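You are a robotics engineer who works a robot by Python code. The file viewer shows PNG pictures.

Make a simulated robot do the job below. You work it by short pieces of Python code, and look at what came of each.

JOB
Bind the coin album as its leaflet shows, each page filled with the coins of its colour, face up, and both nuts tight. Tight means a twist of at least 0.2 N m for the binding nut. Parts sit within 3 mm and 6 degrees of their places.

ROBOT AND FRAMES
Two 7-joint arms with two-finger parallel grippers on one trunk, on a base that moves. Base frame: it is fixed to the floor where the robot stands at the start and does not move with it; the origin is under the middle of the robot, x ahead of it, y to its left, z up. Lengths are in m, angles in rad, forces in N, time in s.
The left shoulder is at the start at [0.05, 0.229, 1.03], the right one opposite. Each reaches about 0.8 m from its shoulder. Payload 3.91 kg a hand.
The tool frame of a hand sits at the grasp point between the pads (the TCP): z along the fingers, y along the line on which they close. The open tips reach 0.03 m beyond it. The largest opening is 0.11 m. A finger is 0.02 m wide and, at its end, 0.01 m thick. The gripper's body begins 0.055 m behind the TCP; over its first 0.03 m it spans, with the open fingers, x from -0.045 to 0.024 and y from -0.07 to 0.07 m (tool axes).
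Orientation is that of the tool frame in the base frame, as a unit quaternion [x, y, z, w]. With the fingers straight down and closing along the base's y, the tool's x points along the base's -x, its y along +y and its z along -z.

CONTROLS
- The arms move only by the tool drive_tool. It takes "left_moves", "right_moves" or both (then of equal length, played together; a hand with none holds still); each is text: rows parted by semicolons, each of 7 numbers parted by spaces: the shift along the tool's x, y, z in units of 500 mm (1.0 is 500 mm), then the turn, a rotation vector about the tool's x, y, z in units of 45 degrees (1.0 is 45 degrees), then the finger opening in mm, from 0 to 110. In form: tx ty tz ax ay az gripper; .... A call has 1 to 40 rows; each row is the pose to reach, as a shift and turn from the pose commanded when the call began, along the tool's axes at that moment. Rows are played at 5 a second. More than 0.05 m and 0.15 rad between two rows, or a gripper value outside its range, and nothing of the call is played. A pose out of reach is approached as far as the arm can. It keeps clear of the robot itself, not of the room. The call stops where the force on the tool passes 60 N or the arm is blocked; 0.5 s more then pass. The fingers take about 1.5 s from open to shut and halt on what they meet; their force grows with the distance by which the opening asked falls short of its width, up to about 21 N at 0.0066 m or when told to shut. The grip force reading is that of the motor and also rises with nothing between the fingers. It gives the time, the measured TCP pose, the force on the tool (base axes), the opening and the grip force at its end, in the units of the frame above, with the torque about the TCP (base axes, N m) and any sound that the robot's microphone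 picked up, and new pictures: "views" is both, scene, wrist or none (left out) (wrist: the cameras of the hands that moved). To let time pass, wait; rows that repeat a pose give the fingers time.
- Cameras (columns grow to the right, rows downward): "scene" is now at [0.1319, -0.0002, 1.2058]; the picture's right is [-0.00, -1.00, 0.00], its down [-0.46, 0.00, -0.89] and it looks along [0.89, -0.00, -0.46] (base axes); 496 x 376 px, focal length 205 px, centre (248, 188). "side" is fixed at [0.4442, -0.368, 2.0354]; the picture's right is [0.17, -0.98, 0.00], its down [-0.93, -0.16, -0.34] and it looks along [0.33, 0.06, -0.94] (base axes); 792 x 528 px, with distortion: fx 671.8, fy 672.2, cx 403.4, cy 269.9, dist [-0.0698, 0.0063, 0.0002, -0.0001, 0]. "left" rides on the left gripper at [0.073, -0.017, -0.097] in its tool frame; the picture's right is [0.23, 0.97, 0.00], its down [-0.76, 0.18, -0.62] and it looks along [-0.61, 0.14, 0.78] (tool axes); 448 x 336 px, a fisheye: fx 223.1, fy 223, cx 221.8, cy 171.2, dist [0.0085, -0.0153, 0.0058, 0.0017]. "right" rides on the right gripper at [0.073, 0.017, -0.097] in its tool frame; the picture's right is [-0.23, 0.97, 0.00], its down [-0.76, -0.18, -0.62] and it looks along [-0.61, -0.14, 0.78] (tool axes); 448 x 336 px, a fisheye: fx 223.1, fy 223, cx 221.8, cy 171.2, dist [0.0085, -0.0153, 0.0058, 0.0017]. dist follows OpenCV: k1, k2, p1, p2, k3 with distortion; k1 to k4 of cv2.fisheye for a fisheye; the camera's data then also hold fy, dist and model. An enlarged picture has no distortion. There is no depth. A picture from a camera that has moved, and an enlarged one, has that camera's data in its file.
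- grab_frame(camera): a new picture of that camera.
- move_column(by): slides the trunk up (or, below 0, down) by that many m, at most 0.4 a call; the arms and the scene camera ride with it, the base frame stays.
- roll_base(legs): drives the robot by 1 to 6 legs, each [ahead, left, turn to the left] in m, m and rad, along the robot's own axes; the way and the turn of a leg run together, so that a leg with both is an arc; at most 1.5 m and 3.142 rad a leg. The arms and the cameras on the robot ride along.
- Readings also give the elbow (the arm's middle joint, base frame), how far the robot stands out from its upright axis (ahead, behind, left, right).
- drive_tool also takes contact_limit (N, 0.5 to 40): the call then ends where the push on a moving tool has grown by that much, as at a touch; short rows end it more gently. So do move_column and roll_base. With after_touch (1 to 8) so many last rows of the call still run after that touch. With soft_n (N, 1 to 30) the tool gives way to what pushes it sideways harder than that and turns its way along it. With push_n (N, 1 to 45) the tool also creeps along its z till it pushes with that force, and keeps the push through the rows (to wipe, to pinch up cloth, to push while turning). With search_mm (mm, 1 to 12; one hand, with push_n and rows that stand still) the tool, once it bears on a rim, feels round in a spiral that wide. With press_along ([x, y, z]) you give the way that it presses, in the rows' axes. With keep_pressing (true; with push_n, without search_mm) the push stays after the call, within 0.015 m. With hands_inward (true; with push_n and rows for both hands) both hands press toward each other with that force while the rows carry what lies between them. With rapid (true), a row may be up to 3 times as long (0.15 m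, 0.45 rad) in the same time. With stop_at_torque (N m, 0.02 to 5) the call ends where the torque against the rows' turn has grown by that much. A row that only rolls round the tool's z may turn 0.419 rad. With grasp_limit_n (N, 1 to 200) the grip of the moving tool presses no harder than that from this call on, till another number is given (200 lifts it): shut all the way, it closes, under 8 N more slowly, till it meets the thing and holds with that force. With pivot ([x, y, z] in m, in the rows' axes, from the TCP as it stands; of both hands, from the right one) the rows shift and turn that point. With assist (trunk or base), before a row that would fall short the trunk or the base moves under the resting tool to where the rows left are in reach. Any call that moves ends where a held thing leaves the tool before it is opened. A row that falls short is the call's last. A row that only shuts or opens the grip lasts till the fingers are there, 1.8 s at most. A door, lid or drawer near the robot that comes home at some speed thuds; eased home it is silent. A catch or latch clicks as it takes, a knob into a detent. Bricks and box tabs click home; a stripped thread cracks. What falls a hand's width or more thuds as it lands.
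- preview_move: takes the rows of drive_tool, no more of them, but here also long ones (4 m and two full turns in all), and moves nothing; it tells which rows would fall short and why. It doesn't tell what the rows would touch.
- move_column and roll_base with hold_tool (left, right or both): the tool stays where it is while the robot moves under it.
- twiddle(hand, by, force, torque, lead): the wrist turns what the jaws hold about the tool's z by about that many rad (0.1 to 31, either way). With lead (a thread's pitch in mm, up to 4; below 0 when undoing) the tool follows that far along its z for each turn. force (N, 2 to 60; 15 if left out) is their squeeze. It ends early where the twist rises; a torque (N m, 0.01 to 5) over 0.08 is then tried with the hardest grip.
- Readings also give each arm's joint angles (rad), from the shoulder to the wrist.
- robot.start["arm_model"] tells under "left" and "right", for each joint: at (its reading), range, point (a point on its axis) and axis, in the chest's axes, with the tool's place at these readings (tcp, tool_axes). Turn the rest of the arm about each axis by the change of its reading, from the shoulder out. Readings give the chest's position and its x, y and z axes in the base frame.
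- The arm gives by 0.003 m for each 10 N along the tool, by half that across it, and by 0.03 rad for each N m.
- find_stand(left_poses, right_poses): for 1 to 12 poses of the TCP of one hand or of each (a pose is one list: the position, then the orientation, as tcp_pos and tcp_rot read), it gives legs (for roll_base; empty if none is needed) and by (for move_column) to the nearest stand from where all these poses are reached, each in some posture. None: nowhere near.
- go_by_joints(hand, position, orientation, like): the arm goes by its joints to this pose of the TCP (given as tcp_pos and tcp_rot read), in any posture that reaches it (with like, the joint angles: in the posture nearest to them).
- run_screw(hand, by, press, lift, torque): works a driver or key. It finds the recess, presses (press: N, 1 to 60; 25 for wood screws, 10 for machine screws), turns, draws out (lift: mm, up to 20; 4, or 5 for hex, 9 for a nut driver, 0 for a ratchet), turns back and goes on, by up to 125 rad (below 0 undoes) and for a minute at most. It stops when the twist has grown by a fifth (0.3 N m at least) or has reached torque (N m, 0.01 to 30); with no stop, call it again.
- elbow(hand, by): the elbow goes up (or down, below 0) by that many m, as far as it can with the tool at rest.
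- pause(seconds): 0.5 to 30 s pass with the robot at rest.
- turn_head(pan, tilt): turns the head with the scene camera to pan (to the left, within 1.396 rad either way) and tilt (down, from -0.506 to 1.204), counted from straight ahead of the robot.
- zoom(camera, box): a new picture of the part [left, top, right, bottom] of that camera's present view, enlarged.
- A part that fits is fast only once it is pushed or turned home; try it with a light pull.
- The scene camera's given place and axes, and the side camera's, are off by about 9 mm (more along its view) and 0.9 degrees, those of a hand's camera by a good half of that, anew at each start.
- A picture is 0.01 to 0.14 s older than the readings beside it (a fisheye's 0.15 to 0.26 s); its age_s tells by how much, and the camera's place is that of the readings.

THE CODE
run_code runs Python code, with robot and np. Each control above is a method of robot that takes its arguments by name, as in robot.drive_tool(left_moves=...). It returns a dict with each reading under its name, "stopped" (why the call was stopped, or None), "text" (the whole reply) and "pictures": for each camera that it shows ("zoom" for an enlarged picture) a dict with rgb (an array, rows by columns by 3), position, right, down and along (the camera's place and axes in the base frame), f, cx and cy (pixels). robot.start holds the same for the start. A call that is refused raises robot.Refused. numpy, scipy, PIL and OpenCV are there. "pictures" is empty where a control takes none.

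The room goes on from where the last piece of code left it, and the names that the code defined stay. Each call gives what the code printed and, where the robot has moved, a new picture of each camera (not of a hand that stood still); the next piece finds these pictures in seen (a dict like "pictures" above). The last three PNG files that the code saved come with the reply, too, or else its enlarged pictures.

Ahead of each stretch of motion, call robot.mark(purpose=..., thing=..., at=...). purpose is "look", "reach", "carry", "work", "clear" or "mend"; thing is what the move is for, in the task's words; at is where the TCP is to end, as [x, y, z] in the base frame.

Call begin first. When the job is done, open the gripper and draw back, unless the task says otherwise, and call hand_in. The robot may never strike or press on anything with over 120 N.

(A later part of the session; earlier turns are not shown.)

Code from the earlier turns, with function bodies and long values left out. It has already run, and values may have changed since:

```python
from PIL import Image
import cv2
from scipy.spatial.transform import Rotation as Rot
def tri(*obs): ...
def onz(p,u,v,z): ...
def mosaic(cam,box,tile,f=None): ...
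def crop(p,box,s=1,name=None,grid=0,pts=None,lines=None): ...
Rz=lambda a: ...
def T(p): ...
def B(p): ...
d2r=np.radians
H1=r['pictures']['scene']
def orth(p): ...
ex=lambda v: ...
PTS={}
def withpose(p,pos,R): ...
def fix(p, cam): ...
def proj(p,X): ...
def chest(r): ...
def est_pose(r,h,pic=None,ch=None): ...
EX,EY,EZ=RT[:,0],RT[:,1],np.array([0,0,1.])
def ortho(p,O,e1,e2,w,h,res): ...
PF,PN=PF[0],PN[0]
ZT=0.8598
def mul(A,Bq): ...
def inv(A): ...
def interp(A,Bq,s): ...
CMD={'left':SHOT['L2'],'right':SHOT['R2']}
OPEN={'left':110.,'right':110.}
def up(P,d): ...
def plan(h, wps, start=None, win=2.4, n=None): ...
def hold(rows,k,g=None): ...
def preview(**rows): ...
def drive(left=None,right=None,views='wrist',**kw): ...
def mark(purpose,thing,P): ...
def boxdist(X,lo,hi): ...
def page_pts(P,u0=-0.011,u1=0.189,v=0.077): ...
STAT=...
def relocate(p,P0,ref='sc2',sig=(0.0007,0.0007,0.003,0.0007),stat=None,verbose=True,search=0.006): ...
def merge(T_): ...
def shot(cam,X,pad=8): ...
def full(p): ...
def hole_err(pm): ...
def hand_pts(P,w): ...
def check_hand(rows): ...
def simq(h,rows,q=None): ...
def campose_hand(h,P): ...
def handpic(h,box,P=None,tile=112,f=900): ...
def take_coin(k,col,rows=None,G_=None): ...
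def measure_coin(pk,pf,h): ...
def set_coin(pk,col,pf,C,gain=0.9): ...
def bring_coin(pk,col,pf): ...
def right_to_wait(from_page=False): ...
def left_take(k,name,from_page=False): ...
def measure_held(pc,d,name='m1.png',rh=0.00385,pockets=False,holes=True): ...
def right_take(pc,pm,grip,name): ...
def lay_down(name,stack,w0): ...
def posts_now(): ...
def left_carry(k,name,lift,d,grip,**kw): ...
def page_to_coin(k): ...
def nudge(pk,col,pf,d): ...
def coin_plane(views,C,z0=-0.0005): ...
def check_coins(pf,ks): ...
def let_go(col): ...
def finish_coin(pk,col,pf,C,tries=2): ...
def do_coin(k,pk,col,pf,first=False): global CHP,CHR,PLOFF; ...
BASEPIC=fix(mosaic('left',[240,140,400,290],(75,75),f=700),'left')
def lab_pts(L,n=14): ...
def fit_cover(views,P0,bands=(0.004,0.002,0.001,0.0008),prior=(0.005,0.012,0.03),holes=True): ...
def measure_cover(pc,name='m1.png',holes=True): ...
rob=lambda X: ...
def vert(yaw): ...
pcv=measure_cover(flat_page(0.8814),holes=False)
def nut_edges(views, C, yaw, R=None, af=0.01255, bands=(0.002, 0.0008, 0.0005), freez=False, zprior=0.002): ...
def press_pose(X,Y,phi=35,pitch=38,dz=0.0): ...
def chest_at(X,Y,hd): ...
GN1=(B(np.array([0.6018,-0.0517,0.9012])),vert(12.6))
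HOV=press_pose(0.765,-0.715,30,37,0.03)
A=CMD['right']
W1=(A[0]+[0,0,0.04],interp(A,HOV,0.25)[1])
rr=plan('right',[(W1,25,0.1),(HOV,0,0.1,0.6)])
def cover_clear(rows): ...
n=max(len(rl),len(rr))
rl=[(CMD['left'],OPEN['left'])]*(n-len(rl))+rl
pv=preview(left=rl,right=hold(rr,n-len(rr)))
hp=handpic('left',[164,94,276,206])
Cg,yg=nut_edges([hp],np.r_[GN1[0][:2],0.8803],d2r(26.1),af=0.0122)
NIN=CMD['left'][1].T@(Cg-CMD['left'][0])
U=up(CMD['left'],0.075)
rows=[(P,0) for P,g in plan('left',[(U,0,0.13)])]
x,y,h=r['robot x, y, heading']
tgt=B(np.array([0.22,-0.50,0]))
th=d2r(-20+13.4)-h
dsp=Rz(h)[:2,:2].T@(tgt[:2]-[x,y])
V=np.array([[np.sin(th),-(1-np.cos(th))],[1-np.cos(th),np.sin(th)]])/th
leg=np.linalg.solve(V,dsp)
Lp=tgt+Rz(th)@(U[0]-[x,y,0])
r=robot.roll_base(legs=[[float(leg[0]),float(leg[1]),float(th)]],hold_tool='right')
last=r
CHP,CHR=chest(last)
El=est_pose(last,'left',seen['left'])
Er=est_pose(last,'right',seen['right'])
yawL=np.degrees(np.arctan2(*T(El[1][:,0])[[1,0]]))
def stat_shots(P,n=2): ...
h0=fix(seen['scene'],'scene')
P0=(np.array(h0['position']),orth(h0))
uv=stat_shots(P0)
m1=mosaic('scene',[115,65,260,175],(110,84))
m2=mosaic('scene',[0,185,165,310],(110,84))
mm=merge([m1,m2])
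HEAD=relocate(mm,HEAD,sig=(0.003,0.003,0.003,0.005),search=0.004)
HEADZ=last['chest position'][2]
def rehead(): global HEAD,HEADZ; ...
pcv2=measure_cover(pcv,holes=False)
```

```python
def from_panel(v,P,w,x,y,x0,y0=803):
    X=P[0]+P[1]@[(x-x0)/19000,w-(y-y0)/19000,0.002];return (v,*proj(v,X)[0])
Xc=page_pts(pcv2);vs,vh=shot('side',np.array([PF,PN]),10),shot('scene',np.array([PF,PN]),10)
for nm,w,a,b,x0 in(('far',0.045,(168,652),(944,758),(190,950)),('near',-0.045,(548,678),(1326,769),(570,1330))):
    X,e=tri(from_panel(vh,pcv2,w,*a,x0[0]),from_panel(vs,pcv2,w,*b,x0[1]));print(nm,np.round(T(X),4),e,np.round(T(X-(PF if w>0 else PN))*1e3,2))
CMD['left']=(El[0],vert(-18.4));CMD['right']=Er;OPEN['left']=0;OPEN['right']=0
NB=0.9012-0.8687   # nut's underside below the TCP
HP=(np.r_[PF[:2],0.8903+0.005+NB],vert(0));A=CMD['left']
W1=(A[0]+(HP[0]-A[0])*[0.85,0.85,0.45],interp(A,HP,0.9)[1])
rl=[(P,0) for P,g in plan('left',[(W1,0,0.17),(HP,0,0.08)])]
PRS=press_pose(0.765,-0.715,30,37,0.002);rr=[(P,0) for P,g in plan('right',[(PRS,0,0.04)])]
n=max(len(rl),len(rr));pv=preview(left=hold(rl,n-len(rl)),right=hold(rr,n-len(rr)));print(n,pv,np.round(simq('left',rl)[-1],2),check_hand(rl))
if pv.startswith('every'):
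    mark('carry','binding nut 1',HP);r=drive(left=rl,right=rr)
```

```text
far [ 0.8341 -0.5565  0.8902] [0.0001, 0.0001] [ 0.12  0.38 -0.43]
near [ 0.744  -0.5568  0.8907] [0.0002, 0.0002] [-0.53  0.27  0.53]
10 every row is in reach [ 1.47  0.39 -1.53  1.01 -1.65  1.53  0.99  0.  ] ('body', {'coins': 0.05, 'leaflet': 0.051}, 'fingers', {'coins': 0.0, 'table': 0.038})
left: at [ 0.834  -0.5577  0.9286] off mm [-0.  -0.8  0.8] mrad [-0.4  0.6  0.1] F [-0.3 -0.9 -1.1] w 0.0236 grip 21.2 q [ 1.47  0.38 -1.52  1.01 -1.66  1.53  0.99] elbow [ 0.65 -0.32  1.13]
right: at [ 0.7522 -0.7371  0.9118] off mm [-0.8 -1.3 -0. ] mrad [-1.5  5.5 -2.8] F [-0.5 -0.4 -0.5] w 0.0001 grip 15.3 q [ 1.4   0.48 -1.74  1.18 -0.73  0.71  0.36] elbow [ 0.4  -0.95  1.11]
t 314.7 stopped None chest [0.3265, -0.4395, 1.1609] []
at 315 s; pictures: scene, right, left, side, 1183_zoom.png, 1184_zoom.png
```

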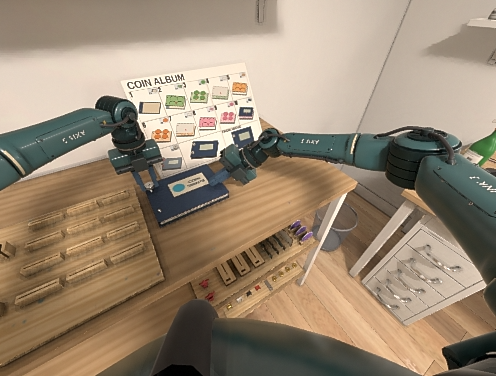

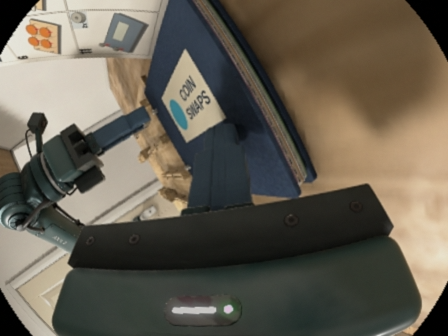

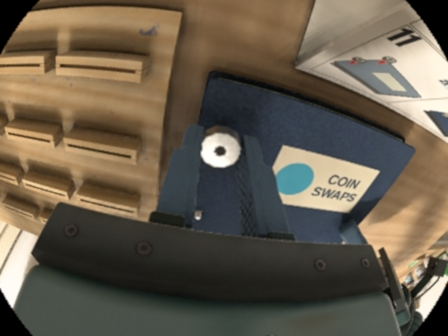

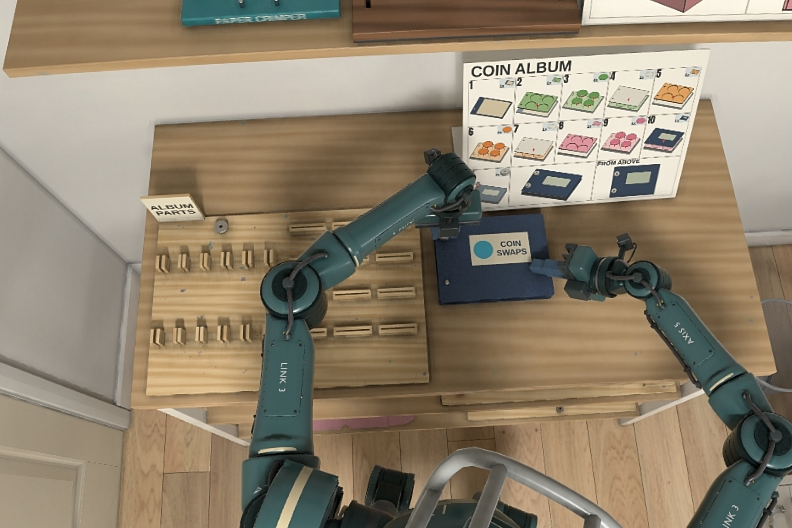

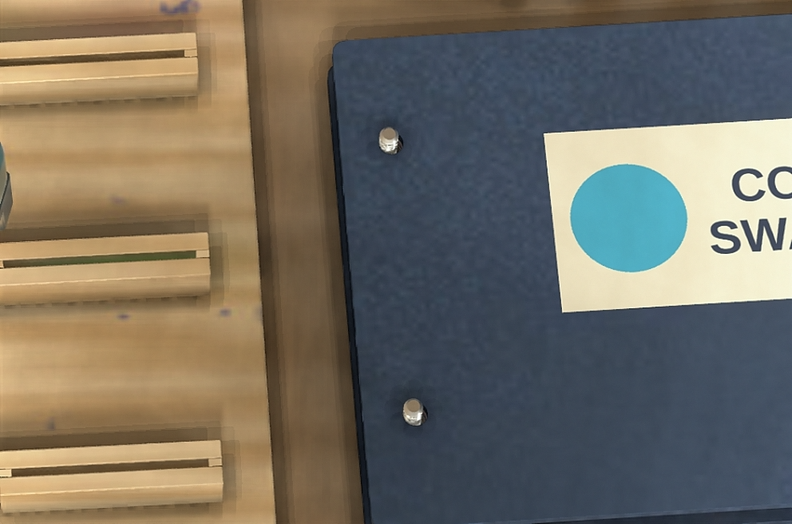

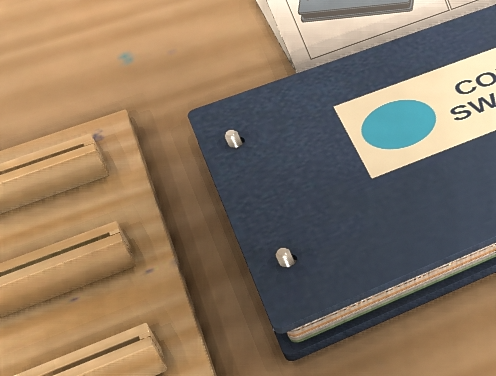

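```python
PF=B(np.array([0.8341,-0.5566,0.8903]));PN=B(np.array([0.7442,-0.5569,0.8903]))
A=CMD['right'];dn=[float(v) for v in A[1].T@[0,0,-1]]
mark('work','album (hold it down)',up(A,-0.002))
r=drive(right=[(A,0)]*4,push_n=10,press_along=dn,keep_pressing=True);print(r['text'])
rehead();vh=shot('scene',np.array([PF+[0,0,0.01]]),10)
pr_=fix(r['pictures']['right'],'right');u,v=proj(pr_,PF+[0,0,0.008])[0]
vr=fix(robot.zoom(camera='right',box=[int(u)-28,int(v)-28,int(u)+28,int(v)+28])['pictures']['zoom'],'right')
def side_view(p,C,w=0.05,h=0.04,res=0.00007,below=0.014):
    dv=C-np.array(p['position']);dv[2]=0;dv/=np.linalg.norm(dv);e1=np.cross(dv,EZ)
    I=ortho(p,C-w/2*e1+[0,0,h-below],e1,-EZ,w,h,res);I[::6,I.shape[1]//2]=(255,0,0);I[int((h-below)/res),::6]=(255,0,0);return I
Image.fromarray(np.concatenate([side_view(vh,PF),side_view(vr,PF)],1)).save('p.png')
```

```text
right: at [ 0.7515 -0.7373  0.9083] off mm [-1.5 -1.5 -3.5] mrad [ 9.7 -5.3 -2.5] F [-2.6 -0.6 10.1] w 0.0001 grip 15.1 q [ 1.38  0.48 -1.72  1.17 -0.72  0.71  0.34] elbow [ 0.4  -0.95  1.1 ]
t 315.7 stopped None chest [0.3242, -0.4403, 1.1615] []
t: 315.7
left_tcp_pos: [0.9402, -0.3501, 0.9292]
left_tcp_rot: [0.993, 0.117, 0.001, 0.001]
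left_wrist_force: [0.1, 0.4, 0.2]
left_mean force: [-0.05, -0.22, -0.2]
left_wrist_torque: [0.02, -0.02, 0.02]
left_gripper_width: 0.0236
left_grip_force: 21.0
left_joint angles: [1.468, 0.379, -1.517, 1.004, -1.66, 1.534, 0.984]
left_elbow: [0.7097, -0.1605, 1.1352]
right_tcp_pos: [0.9025, -0.543, 0.9081]
right_tcp_rot: [0.883, -0.13, 0.066, -0.446]
right_wrist_force: [-2.4, -1.2, 10.1]
right_mean force: [-1.61, -0.93, 6.82]
right_still pressing with: 10
right_wrist_torque: [0.26, 0.06, 0.02]
right_gripper_width: 0.0001
right_grip_force: 15.1
right_joint angles: [1.382, 0.475, -1.721, 1.166, -0.721, 0.709, 0.337]
right_elbow: [0.6105, -0.8275, 1.1044]
right joints allow a turn about the tool's z of: [3.316, -3.491]
trunk travel left (down, up): [-0.381, 0.122]
robot x, y, heading: [0.3259, -0.4389, -0.124]
stands out: [0.687, 0.295, 0.389, 0.42]
chest position: [0.3242, -0.4403, 1.1615]
chest axes: [[0.992, -0.1264, 0.0013], [0.1264, 0.992, 0.0001], [-0.0013, 0.0, 1.0]]
head pan, tilt: [-0.201, 0.77]
relocate 47 shift mm [-1.06 -0.08  0.28] mrad [-0.02 -0.37  0.19] px 0.04
at 316 s; pictures: scene, right, side, p.png
```

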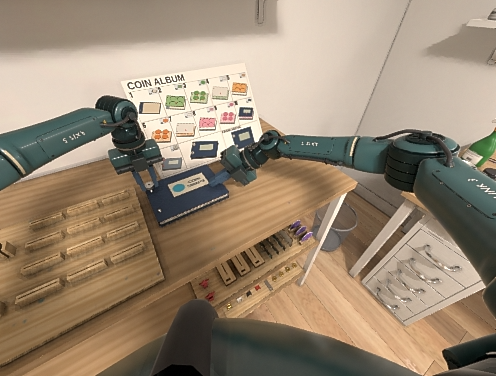

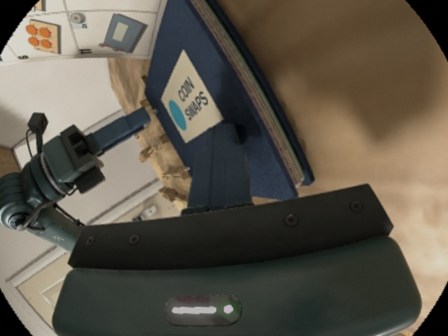

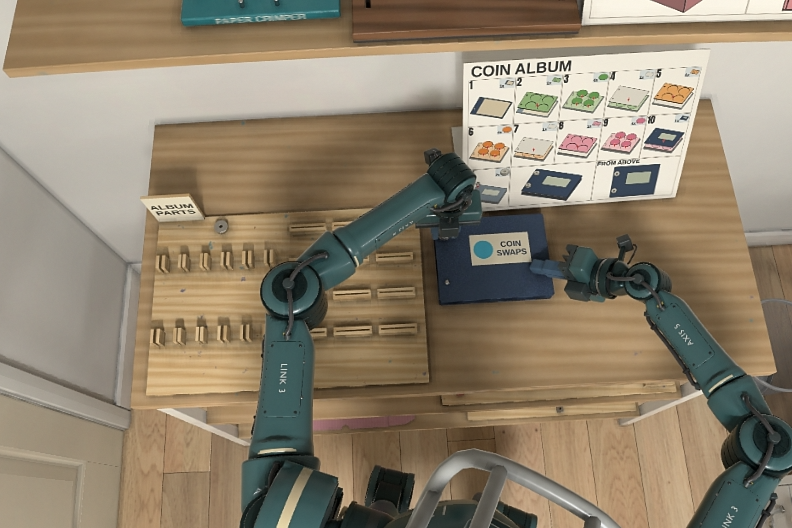

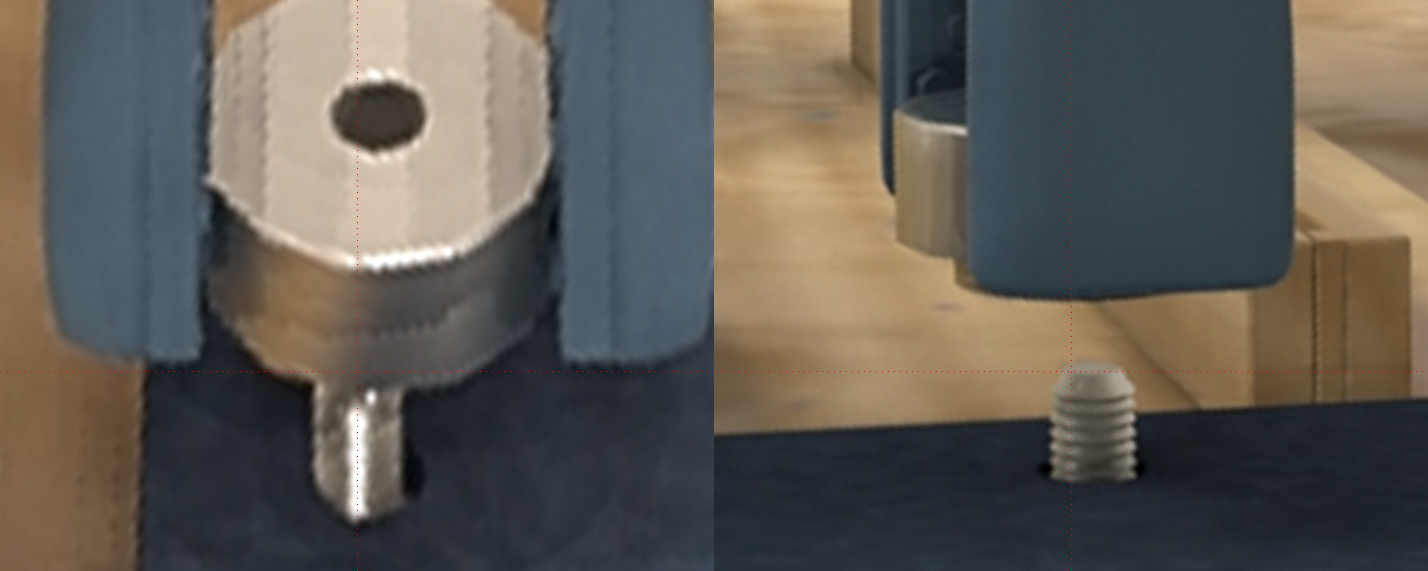

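```python
def cam_by_cover(p,prior=(0.003,0.004,0.004)):
    Pc=fit_cover([p],pcv2,bands=(0.003,0.0015,0.0008,0.0008),prior=prior,holes=False);D=mul(pcv2,inv(Pc))
    C=mul(D,(np.array(p['position']),orth(p)));return withpose(p,*C)
hl0=handpic('left',[165,60,420,240],f=800);hl=cam_by_cover(hl0);print('left cam shift',np.round(T(np.array(hl['position'])-hl0['position'])*1e3,2))
print('near post px err',proj(hl,PN))
C0=CMD['left'][0]+[0,0,-0.0205]
Cn,yn=nut_edges([hl,vh],C0,d2r(13.4+9),af=0.0124,freez=True,zprior=0.005)
print('nut top - post top',np.round(T(Cn-PF)*1e3,2),'in tool',np.round(CMD['left'][1].T@(Cn-CMD['left'][0])*1e3,2))
def nutlines(C,yaw,h=0.01,Rr=0.013):
    an=yaw+np.pi/12+np.arange(13)*np.pi/6;Q=C+Rr*np.stack([np.cos(an),np.sin(an),0*an],1);return [Q,Q-[0,0,h]]
ims=[]
for p,s in((hl,2.5),(vh,7),(vr,3.2)):
    u,v=proj(p,Cn-[0,0,0.008])[0];k=260/s
    ims.append(np.array(crop(p,[u-k,v-k,u+k,v+k],s,None,pts=proj(p,np.array([PF,Cn])),lines=[proj(p,Q) for Q in nutlines(Cn,yn)]).resize((520,520))))
Image.fromarray(np.concatenate(ims,1)).save('p.png');crop(hl,full(hl),1,'q.png',pts=proj(hl,np.array([PF,PN])))
```

```text
fit px 0.07 inl 0.98 shift(page axes) mm [-1.09  0.9  -1.82] mrad [1.3 2.5 0.8]
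left cam shift [-0.69 -0.83  1.63]
near post px err [[138.6605 888.4603]]
nut [ 0.8329 -0.5578  0.9084] flat yaw 8.1 across flats 24.29 res mm 0.11
nut top - post top [-1.25 -1.17 18.09] in tool [-1.15  0.85 19.41]
at 316 s; pictures: p.png, q.png
```

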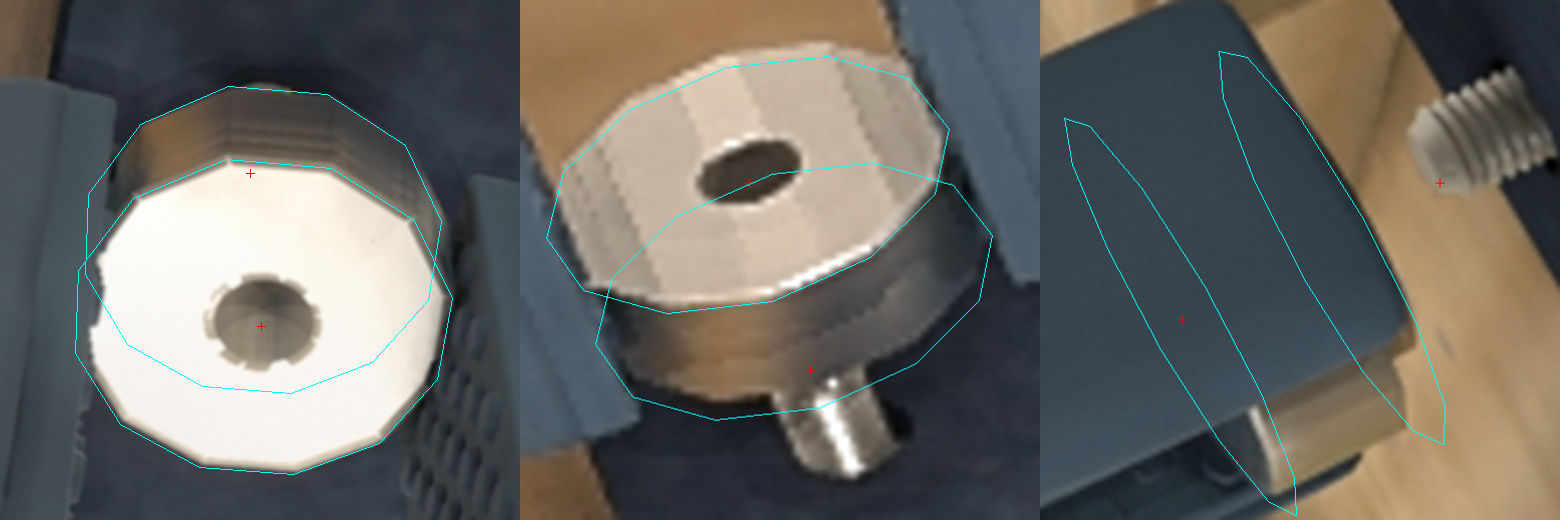

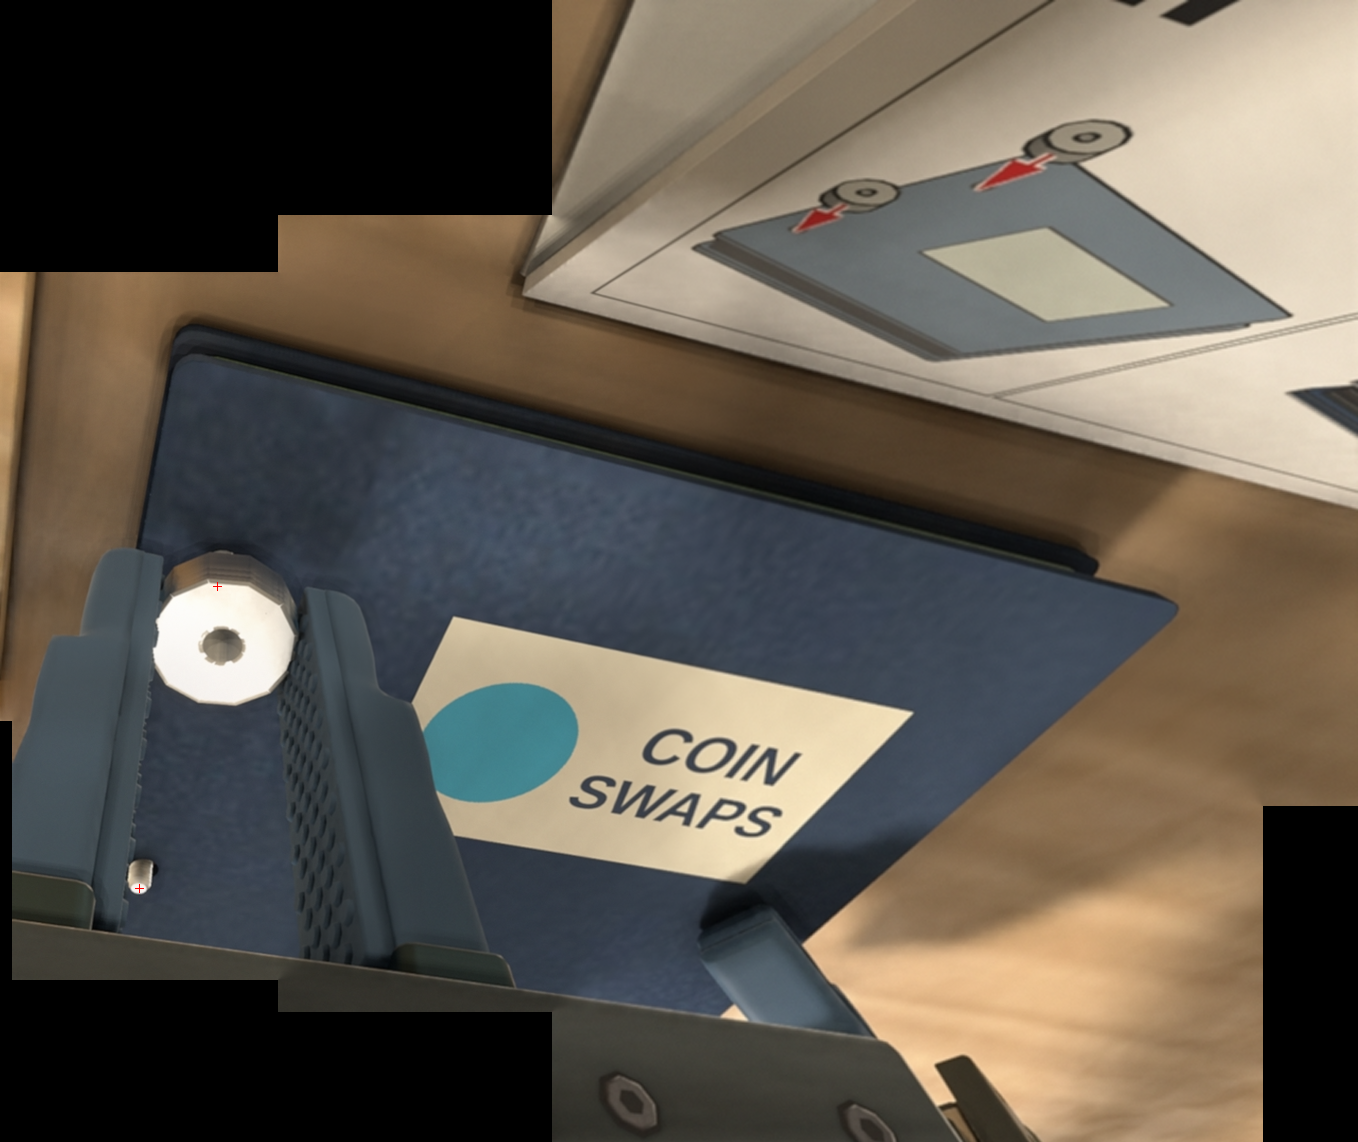

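```python
A=CMD['left'];sh=B(np.array([0.0007,0.0012,0]))
W1=(A[0]+sh+[0,0,-0.003],A[1]);E_=(A[0]+sh+[0,0,-0.0125],A[1])
rows=[(P,0) for P,g in plan('left',[(W1,0,0.012),(E_,0,0.009)],win=1.2)];print(len(rows))
mark('carry','binding nut 1',E_);r=drive(left=rows,contact_limit=3)
def look_post(Pp,name='p.png',extra=None):
    rehead();vh=shot('scene',np.array([Pp+[0,0,0.005]]),10)
    pr_=fix(robot.grab_frame(camera='right')['pictures']['right'],'right');u,v=proj(pr_,Pp+[0,0,0.003])[0]
    vr=fix(robot.zoom(camera='right',box=[int(u)-28,int(v)-28,int(u)+28,int(v)+28])['pictures']['zoom'],'right')
    Image.fromarray(np.concatenate([side_view(vh,Pp,below=0.018),side_view(vr,Pp,below=0.018)],1)).save(name);return vh,vr
vh,vr=look_post(PF)
```

```text
8
left: at [ 0.8336 -0.5567  0.9198] off mm [-1.1 -1.   4.5] mrad [-0.1 -1.1  0.2] F [-1.1  0.8  0.6] w 0.0236 grip 20.9 q [ 1.45  0.38 -1.52  1.   -1.67  1.52  0.98] elbow [ 0.65 -0.32  1.12]
t 317.8 stopped stopped in row 8 (left hand): the force on the tool changed by as much as was asked; the commanded pose now lies on the row's line, as far along as the tool got chest [0.3242, -0.4402, 1.1614] []
t: 317.8
left_tcp_pos: [0.9402, -0.3486, 0.9199]
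left_tcp_rot: [0.993, 0.117, 0.001, 0.0]
left_wrist_force: [-1.2, 0.5, 0.6]
left_wrist_torque: [0.07, 0.0, -0.01]
left_gripper_width: 0.0236
left_grip_force: 20.9
left_joint angles: [1.452, 0.379, -1.52, 0.998, -1.667, 1.517, 0.979]
left_elbow: [0.7064, -0.1602, 1.1244]
right_tcp_pos: [0.9027, -0.5429, 0.9081]
right_tcp_rot: [0.883, -0.129, 0.066, -0.446]
right_wrist_force: [-1.5, -0.8, 10.6]
right_still pressing with: 10
right_wrist_torque: [0.17, 0.01, 0.1]
right_gripper_width: 0.0001
right_grip_force: 15.2
right_joint angles: [1.382, 0.475, -1.719, 1.164, -0.721, 0.709, 0.333]
right_elbow: [0.6067, -0.8323, 1.1033]
left joints allow a turn about the tool's z of: [3.84, -1.92]
trunk travel left (down, up): [-0.381, 0.122]
robot x, y, heading: [0.326, -0.4389, -0.124]
stands out: [0.687, 0.295, 0.389, 0.42]
chest position: [0.3242, -0.4402, 1.1614]
chest axes: [[0.992, -0.1263, 0.0013], [0.1263, 0.992, 0.0], [-0.0013, 0.0001, 1.0]]
head pan, tilt: [-0.201, 0.77]
stopped in row 8 (left hand): the force on the tool changed by as much as was asked; the commanded pose now lies on the row's line, as far along as the tool got
relocate 48 shift mm [-0.06  0.11 -0.14] mrad [-0.04 -0.23  0.14] px 0.04
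at 318 s; pictures: scene, left, side, p.png
```

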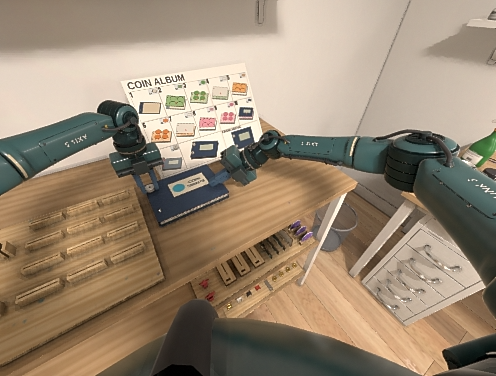

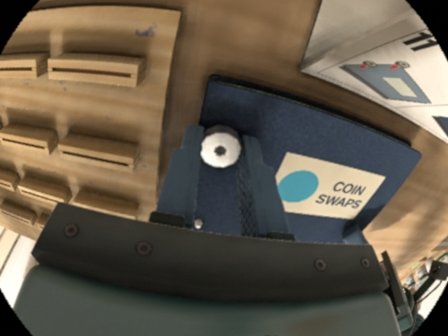

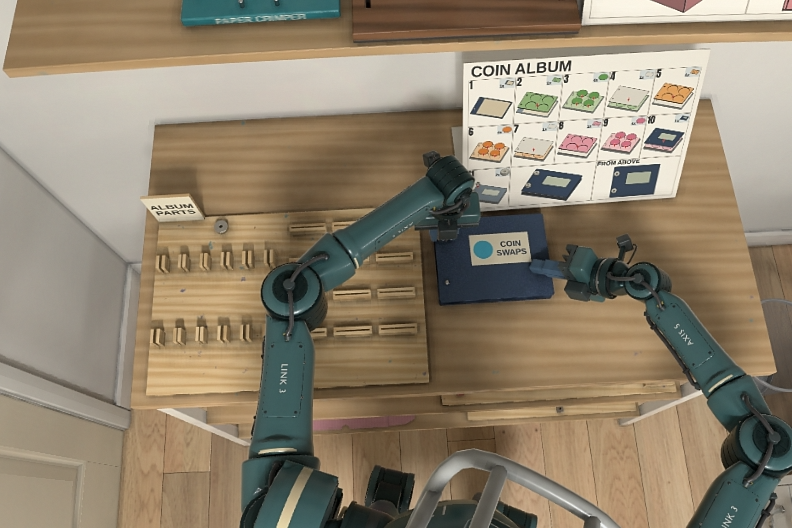

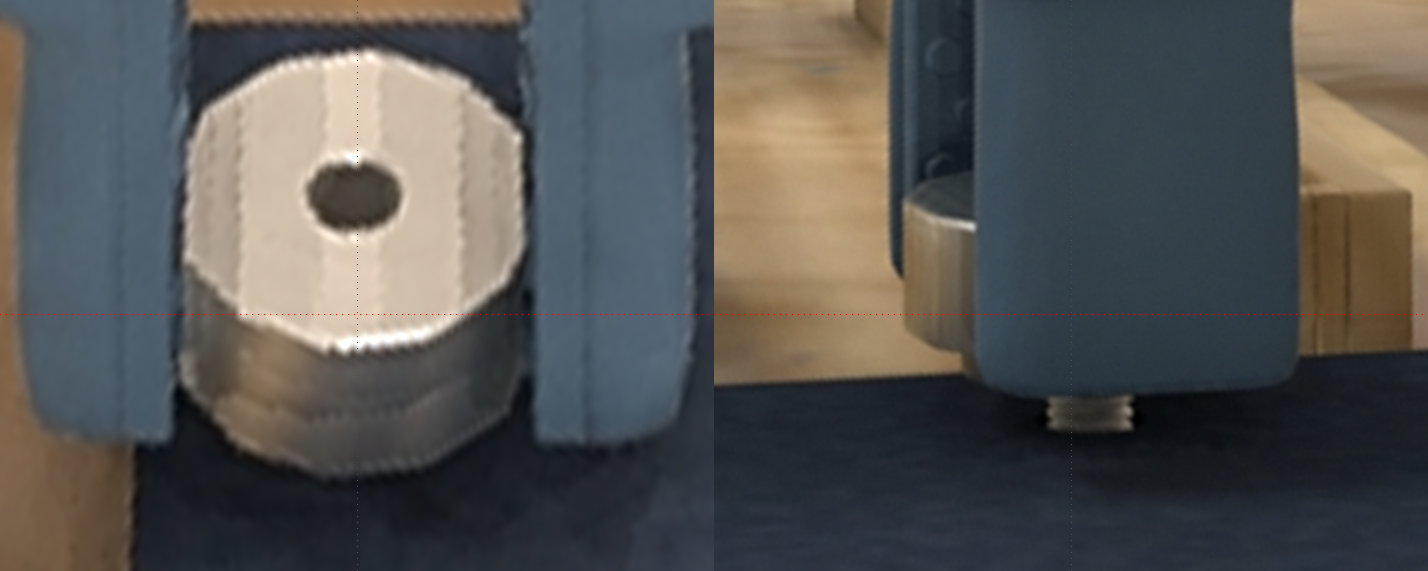

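```python
CMD['left']=(np.r_[(A[0]+sh)[:2],0.9190],vert(0))
def roll_rows(P,ang_,g,step=0.3,dz=0.0,g0=None):
    n=int(np.ceil(abs(ang_)/step))+1;w=np.ones(n);w[0]=w[-1]=0.5;s=np.cumsum(w)/w.sum()
    return [((P[0]+[0,0,dz*k],P[1]@ex([0,0,ang_*k])),g) for k in s]
rows=[(CMD['left'],0)]+roll_rows(CMD['left'],d2r(210),0)
mark('work','binding nut 1',CMD['left']);r=drive(left=rows,push_n=4,stop_at_torque=0.15);print(r['text'])
vh,vr=look_post(PF)
```

```text
left: at [ 0.8346 -0.5564  0.918 ] off mm [-0.1 -0.7 -1. ] mrad [-5.8  1.4  0.2] F [-0.1 -1.3  2.5] w 0.0236 grip 21.2 q [ 1.47  0.38 -1.57  0.99 -1.62  1.49 -2.69] elbow [ 0.65 -0.32  1.13]
t 321.4 stopped None chest [0.3242, -0.4405, 1.1613] []
t: 321.4
left_tcp_pos: [0.9421, -0.3477, 0.917]
left_tcp_rot: [0.144, 0.99, -0.003, 0.001]
left_wrist_force: [0.2, -1.3, 2.5]
left_wrist_torque: [0.0, -0.17, 0.02]
left_gripper_width: 0.0236
left_grip_force: 21.2
left_joint angles: [1.473, 0.38, -1.567, 0.993, -1.623, 1.492, -2.691]
left_elbow: [0.7099, -0.1588, 1.1305]
right_tcp_pos: [0.9029, -0.5428, 0.9081]
right_tcp_rot: [0.883, -0.129, 0.067, -0.447]
right_wrist_force: [0.2, 0.5, 9.6]
right_still pressing with: 10
right_wrist_torque: [0.19, 0.0, 0.07]
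right_gripper_width: 0.0001
right_grip_force: 15.0
right_joint angles: [1.382, 0.475, -1.719, 1.162, -0.721, 0.709, 0.333]
right_elbow: [0.6067, -0.8323, 1.1033]
left joints allow a turn about the tool's z of: [0.175, -5.585]
trunk travel left (down, up): [-0.381, 0.122]
robot x, y, heading: [0.326, -0.4389, -0.124]
stands out: [0.668, 0.295, 0.387, 0.42]
chest position: [0.3242, -0.4405, 1.1613]
chest axes: [[0.992, -0.1264, 0.0013], [0.1264, 0.992, 0.0003], [-0.0013, -0.0001, 1.0]]
head pan, tilt: [-0.201, 0.77]
relocate 48 shift mm [-0.07 -0.17 -0.09] mrad [ 0.24 -0.21 -0.22] px 0.04
at 321 s; pictures: scene, left, side, p.png
```

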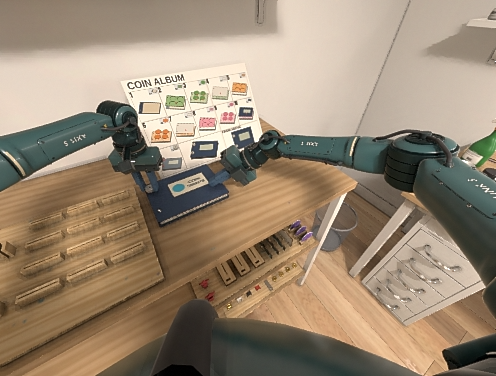

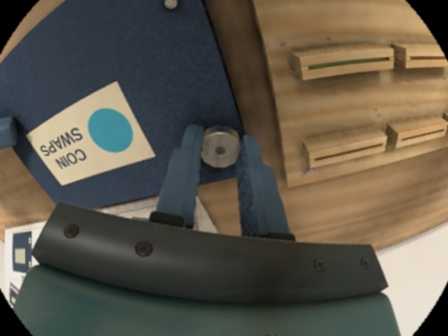

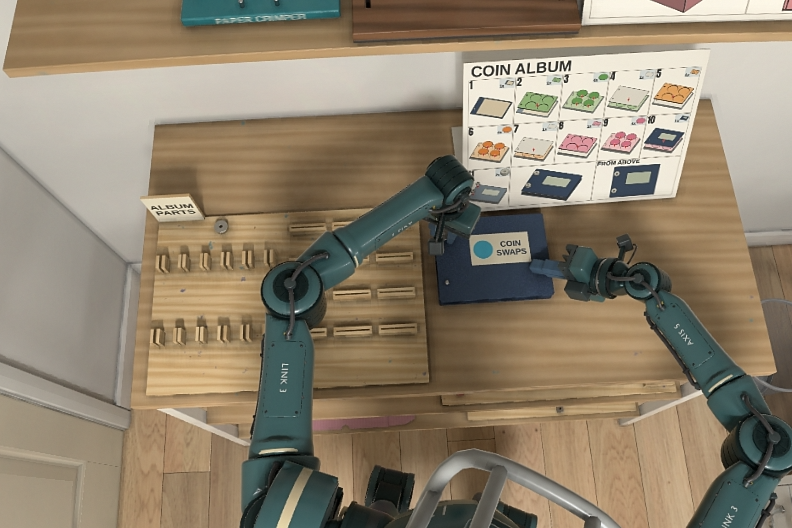

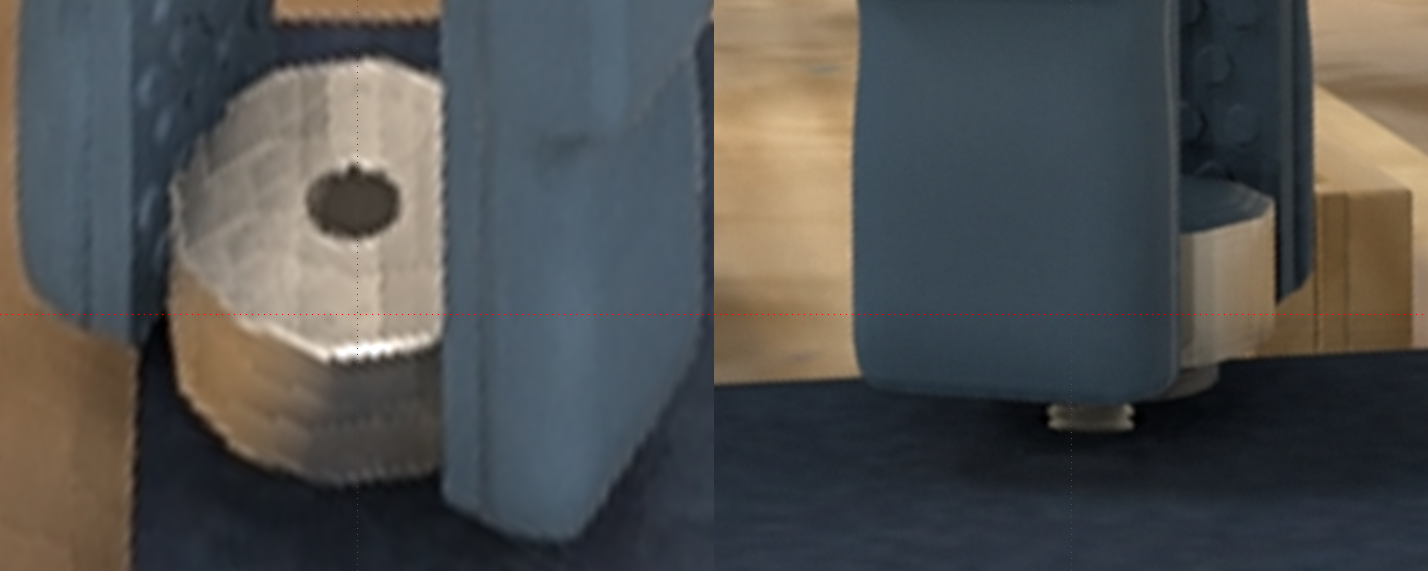

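```python
mark('work','binding nut 1',up(CMD['left'],-0.004))
r=robot.twiddle(hand='left',by=26,force=15,torque=0.3,lead=1.0);last=r;print(r['text']);print({k:v for k,v in r.items() if k not in('text','pictures') and not k.startswith(('left_','right_'))})
vh,vr=look_post(PF)
```

```text
Traceback (most recent call last):
  File "code108", line 2, in <module>
    r=robot.twiddle(hand='left',by=26,force=15,torque=0.3,lead=1.0);last=r;print(r['text']);print({k:v for k,v in r.items() if k not in('text','pictures') and not k.startswith(('left_','right_'))})
Refused: the controller broke the call off; the robot may have moved
at 379 s; pictures: scene, left, side
```

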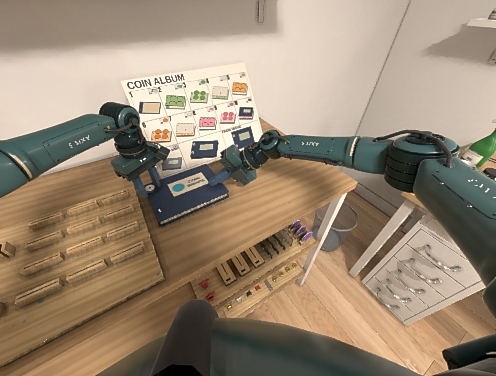

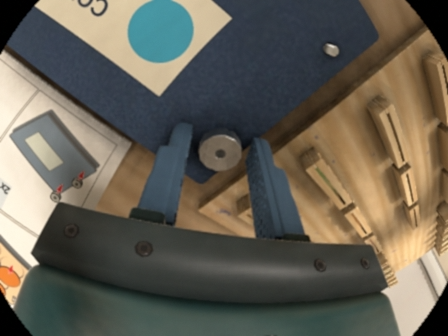

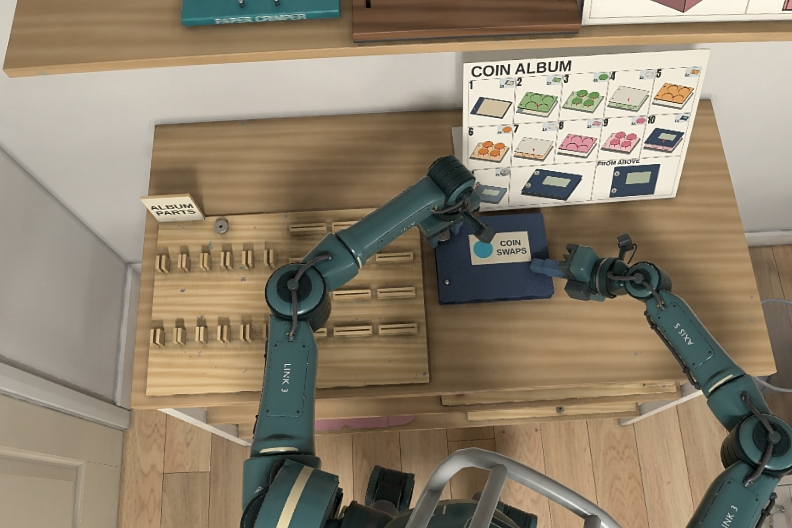

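```python
r=robot.pause(seconds=0.5);last=r;print(r['text'])
El=est_pose(r,'left',seen['left']);print(T(El[0]),np.degrees(np.arctan2(*T(El[1][:,0])[[1,0]])),El[1][:,2])
vh,vr=look_post(PF)
```

```text
t: 379.4
left_tcp_pos: [0.9423, -0.349, 0.9142]
left_tcp_rot: [-0.366, 0.931, 0.005, -0.005]
left_wrist_force: [-0.2, -0.1, -0.1]
left_mean force: [-0.13, -0.31, -0.07]
left_wrist_torque: [0.02, 0.02, 0.01]
left_gripper_width: 0.0376
left_grip_force: 0.0
left_joint angles: [1.447, 0.365, -1.525, 0.969, -1.663, 1.52, -1.662]
left_elbow: [0.7101, -0.1648, 1.1231]
right_tcp_pos: [0.9047, -0.5428, 0.9084]
right_tcp_rot: [0.882, -0.131, 0.068, -0.448]
right_wrist_force: [0.0, 0.0, 3.3]
right_mean force: [-0.22, 0.35, 2.59]
right_wrist_torque: [0.04, -0.02, -0.03]
right_gripper_width: 0.0001
right_grip_force: 15.6
right_joint angles: [1.381, 0.476, -1.717, 1.164, -0.721, 0.707, 0.333]
right_elbow: [0.6067, -0.8323, 1.1033]
trunk travel left (down, up): [-0.381, 0.122]
robot x, y, heading: [0.326, -0.4389, -0.124]
stands out: [0.668, 0.295, 0.384, 0.42]
chest position: [0.3262, -0.44, 1.1616]
chest axes: [[0.992, -0.1263, 0.0002], [0.1263, 0.992, 0.0], [-0.0002, 0.0001, 1.0]]
head pan, tilt: [-0.201, 0.77]
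[ 0.8354 -0.5571  0.914 ] -150.5280002123721 [-0.0121  0.0056 -0.9999]
relocate 47 shift mm [ 0.89  0.05 -0.95] mrad [-0.03  0.3  -0.07] px 0.05
at 379 s; pictures: scene, side, p.png
```

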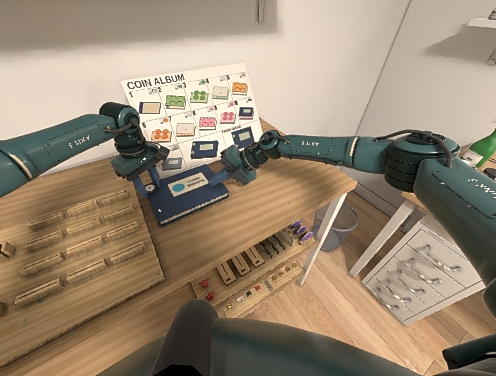

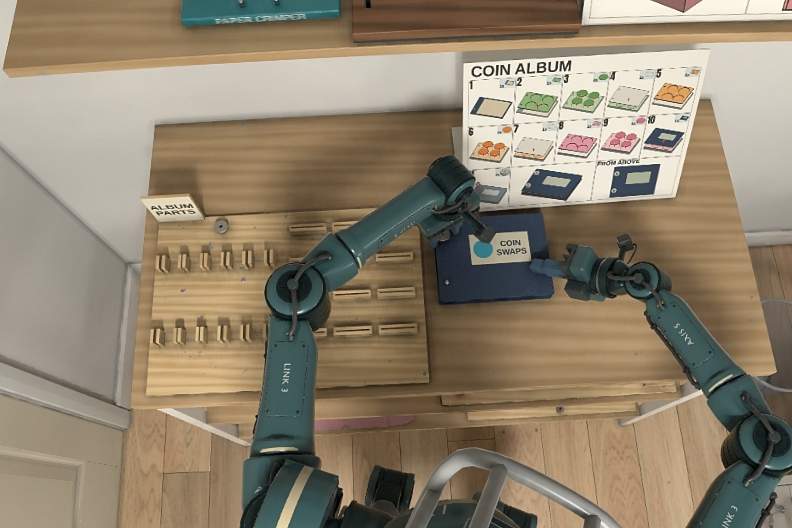

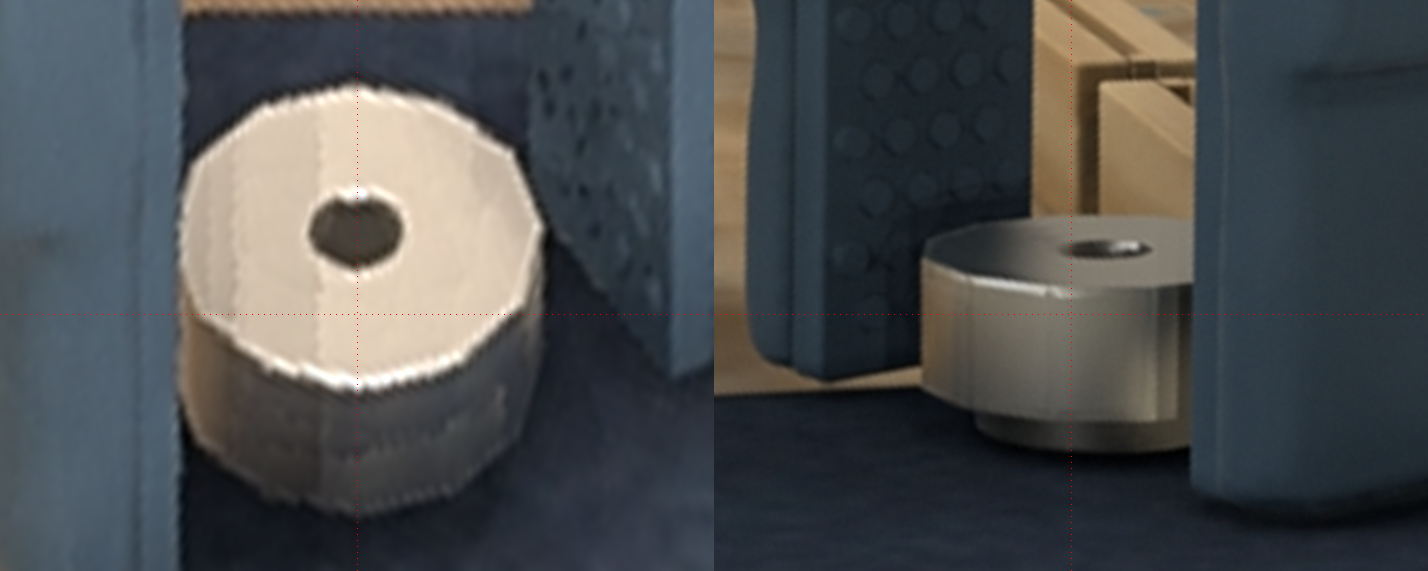

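```python
vr0=fix(mosaic('right',[125,15,260,175],(56,56),f=1300),'right');vrc=cam_by_cover(vr0)
print('right cam shift',np.round(T(np.array(vrc['position'])-vr0['position'])*1e3,2))
dv=PF-np.array(vrc['position']);dv[2]=0;dv/=np.linalg.norm(dv);e1=np.cross(dv,EZ)
an=np.linspace(0,2*np.pi,60);ring=lambda rr,z:np.r_[PF[:2],z]+rr*np.stack([np.cos(an),np.sin(an),0*an],1)
ZC=(pcv2[0]+pcv2[1]@[0,0.045,0.002])[2];print('cover top',ZC)
im=ortho(vrc,PF-0.02*e1+[0,0,0.012],e1,-EZ,0.04,0.026,0.00003).astype(float);im=np.clip((im/255)**0.6*330-30,0,255).astype(np.uint8)
o=np.array(vrc['position'])
for Q in(ring(0.0095,ZC),ring(0.0034,ZC+0.012)):
    d=Q-o;X=o+d*((PF-o)@dv/(d@dv))[:,None];xs=((X-PF)@e1+0.02)/0.00003;ys=(0.012-(X-PF)[:,2])/0.00003
    for x,y in zip(xs,ys): cv2.circle(im,(int(x),int(y)),1,(255,0,0),-1)
Image.fromarray(im).save('p.png')
hl=cam_by_cover(handpic('left',[60,0,380,200],P=El,f=800));print('left cam shift',np.round(T(np.array(hl['position'])-campose_hand('left',El)[0])*1e3,2))
crop(hl,full(hl),1,'q.png',pts=proj(hl,np.array([np.r_[PF[:2],ZC+0.012],PN])))
```

```text
fit px 0.10 inl 0.98 shift(page axes) mm [ 0.22  2.53 -0.85] mrad [ 2.6 -1.2  2.6]
right cam shift [-3.11  0.17  0.54]
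cover top 0.8832777555047908
fit px 0.08 inl 0.97 shift(page axes) mm [-0.05  1.3  -0.35] mrad [ 0.8 -2.5  3.3]
left cam shift [-1.37 -0.33  0.24]
at 379 s; pictures: p.png, q.png
```

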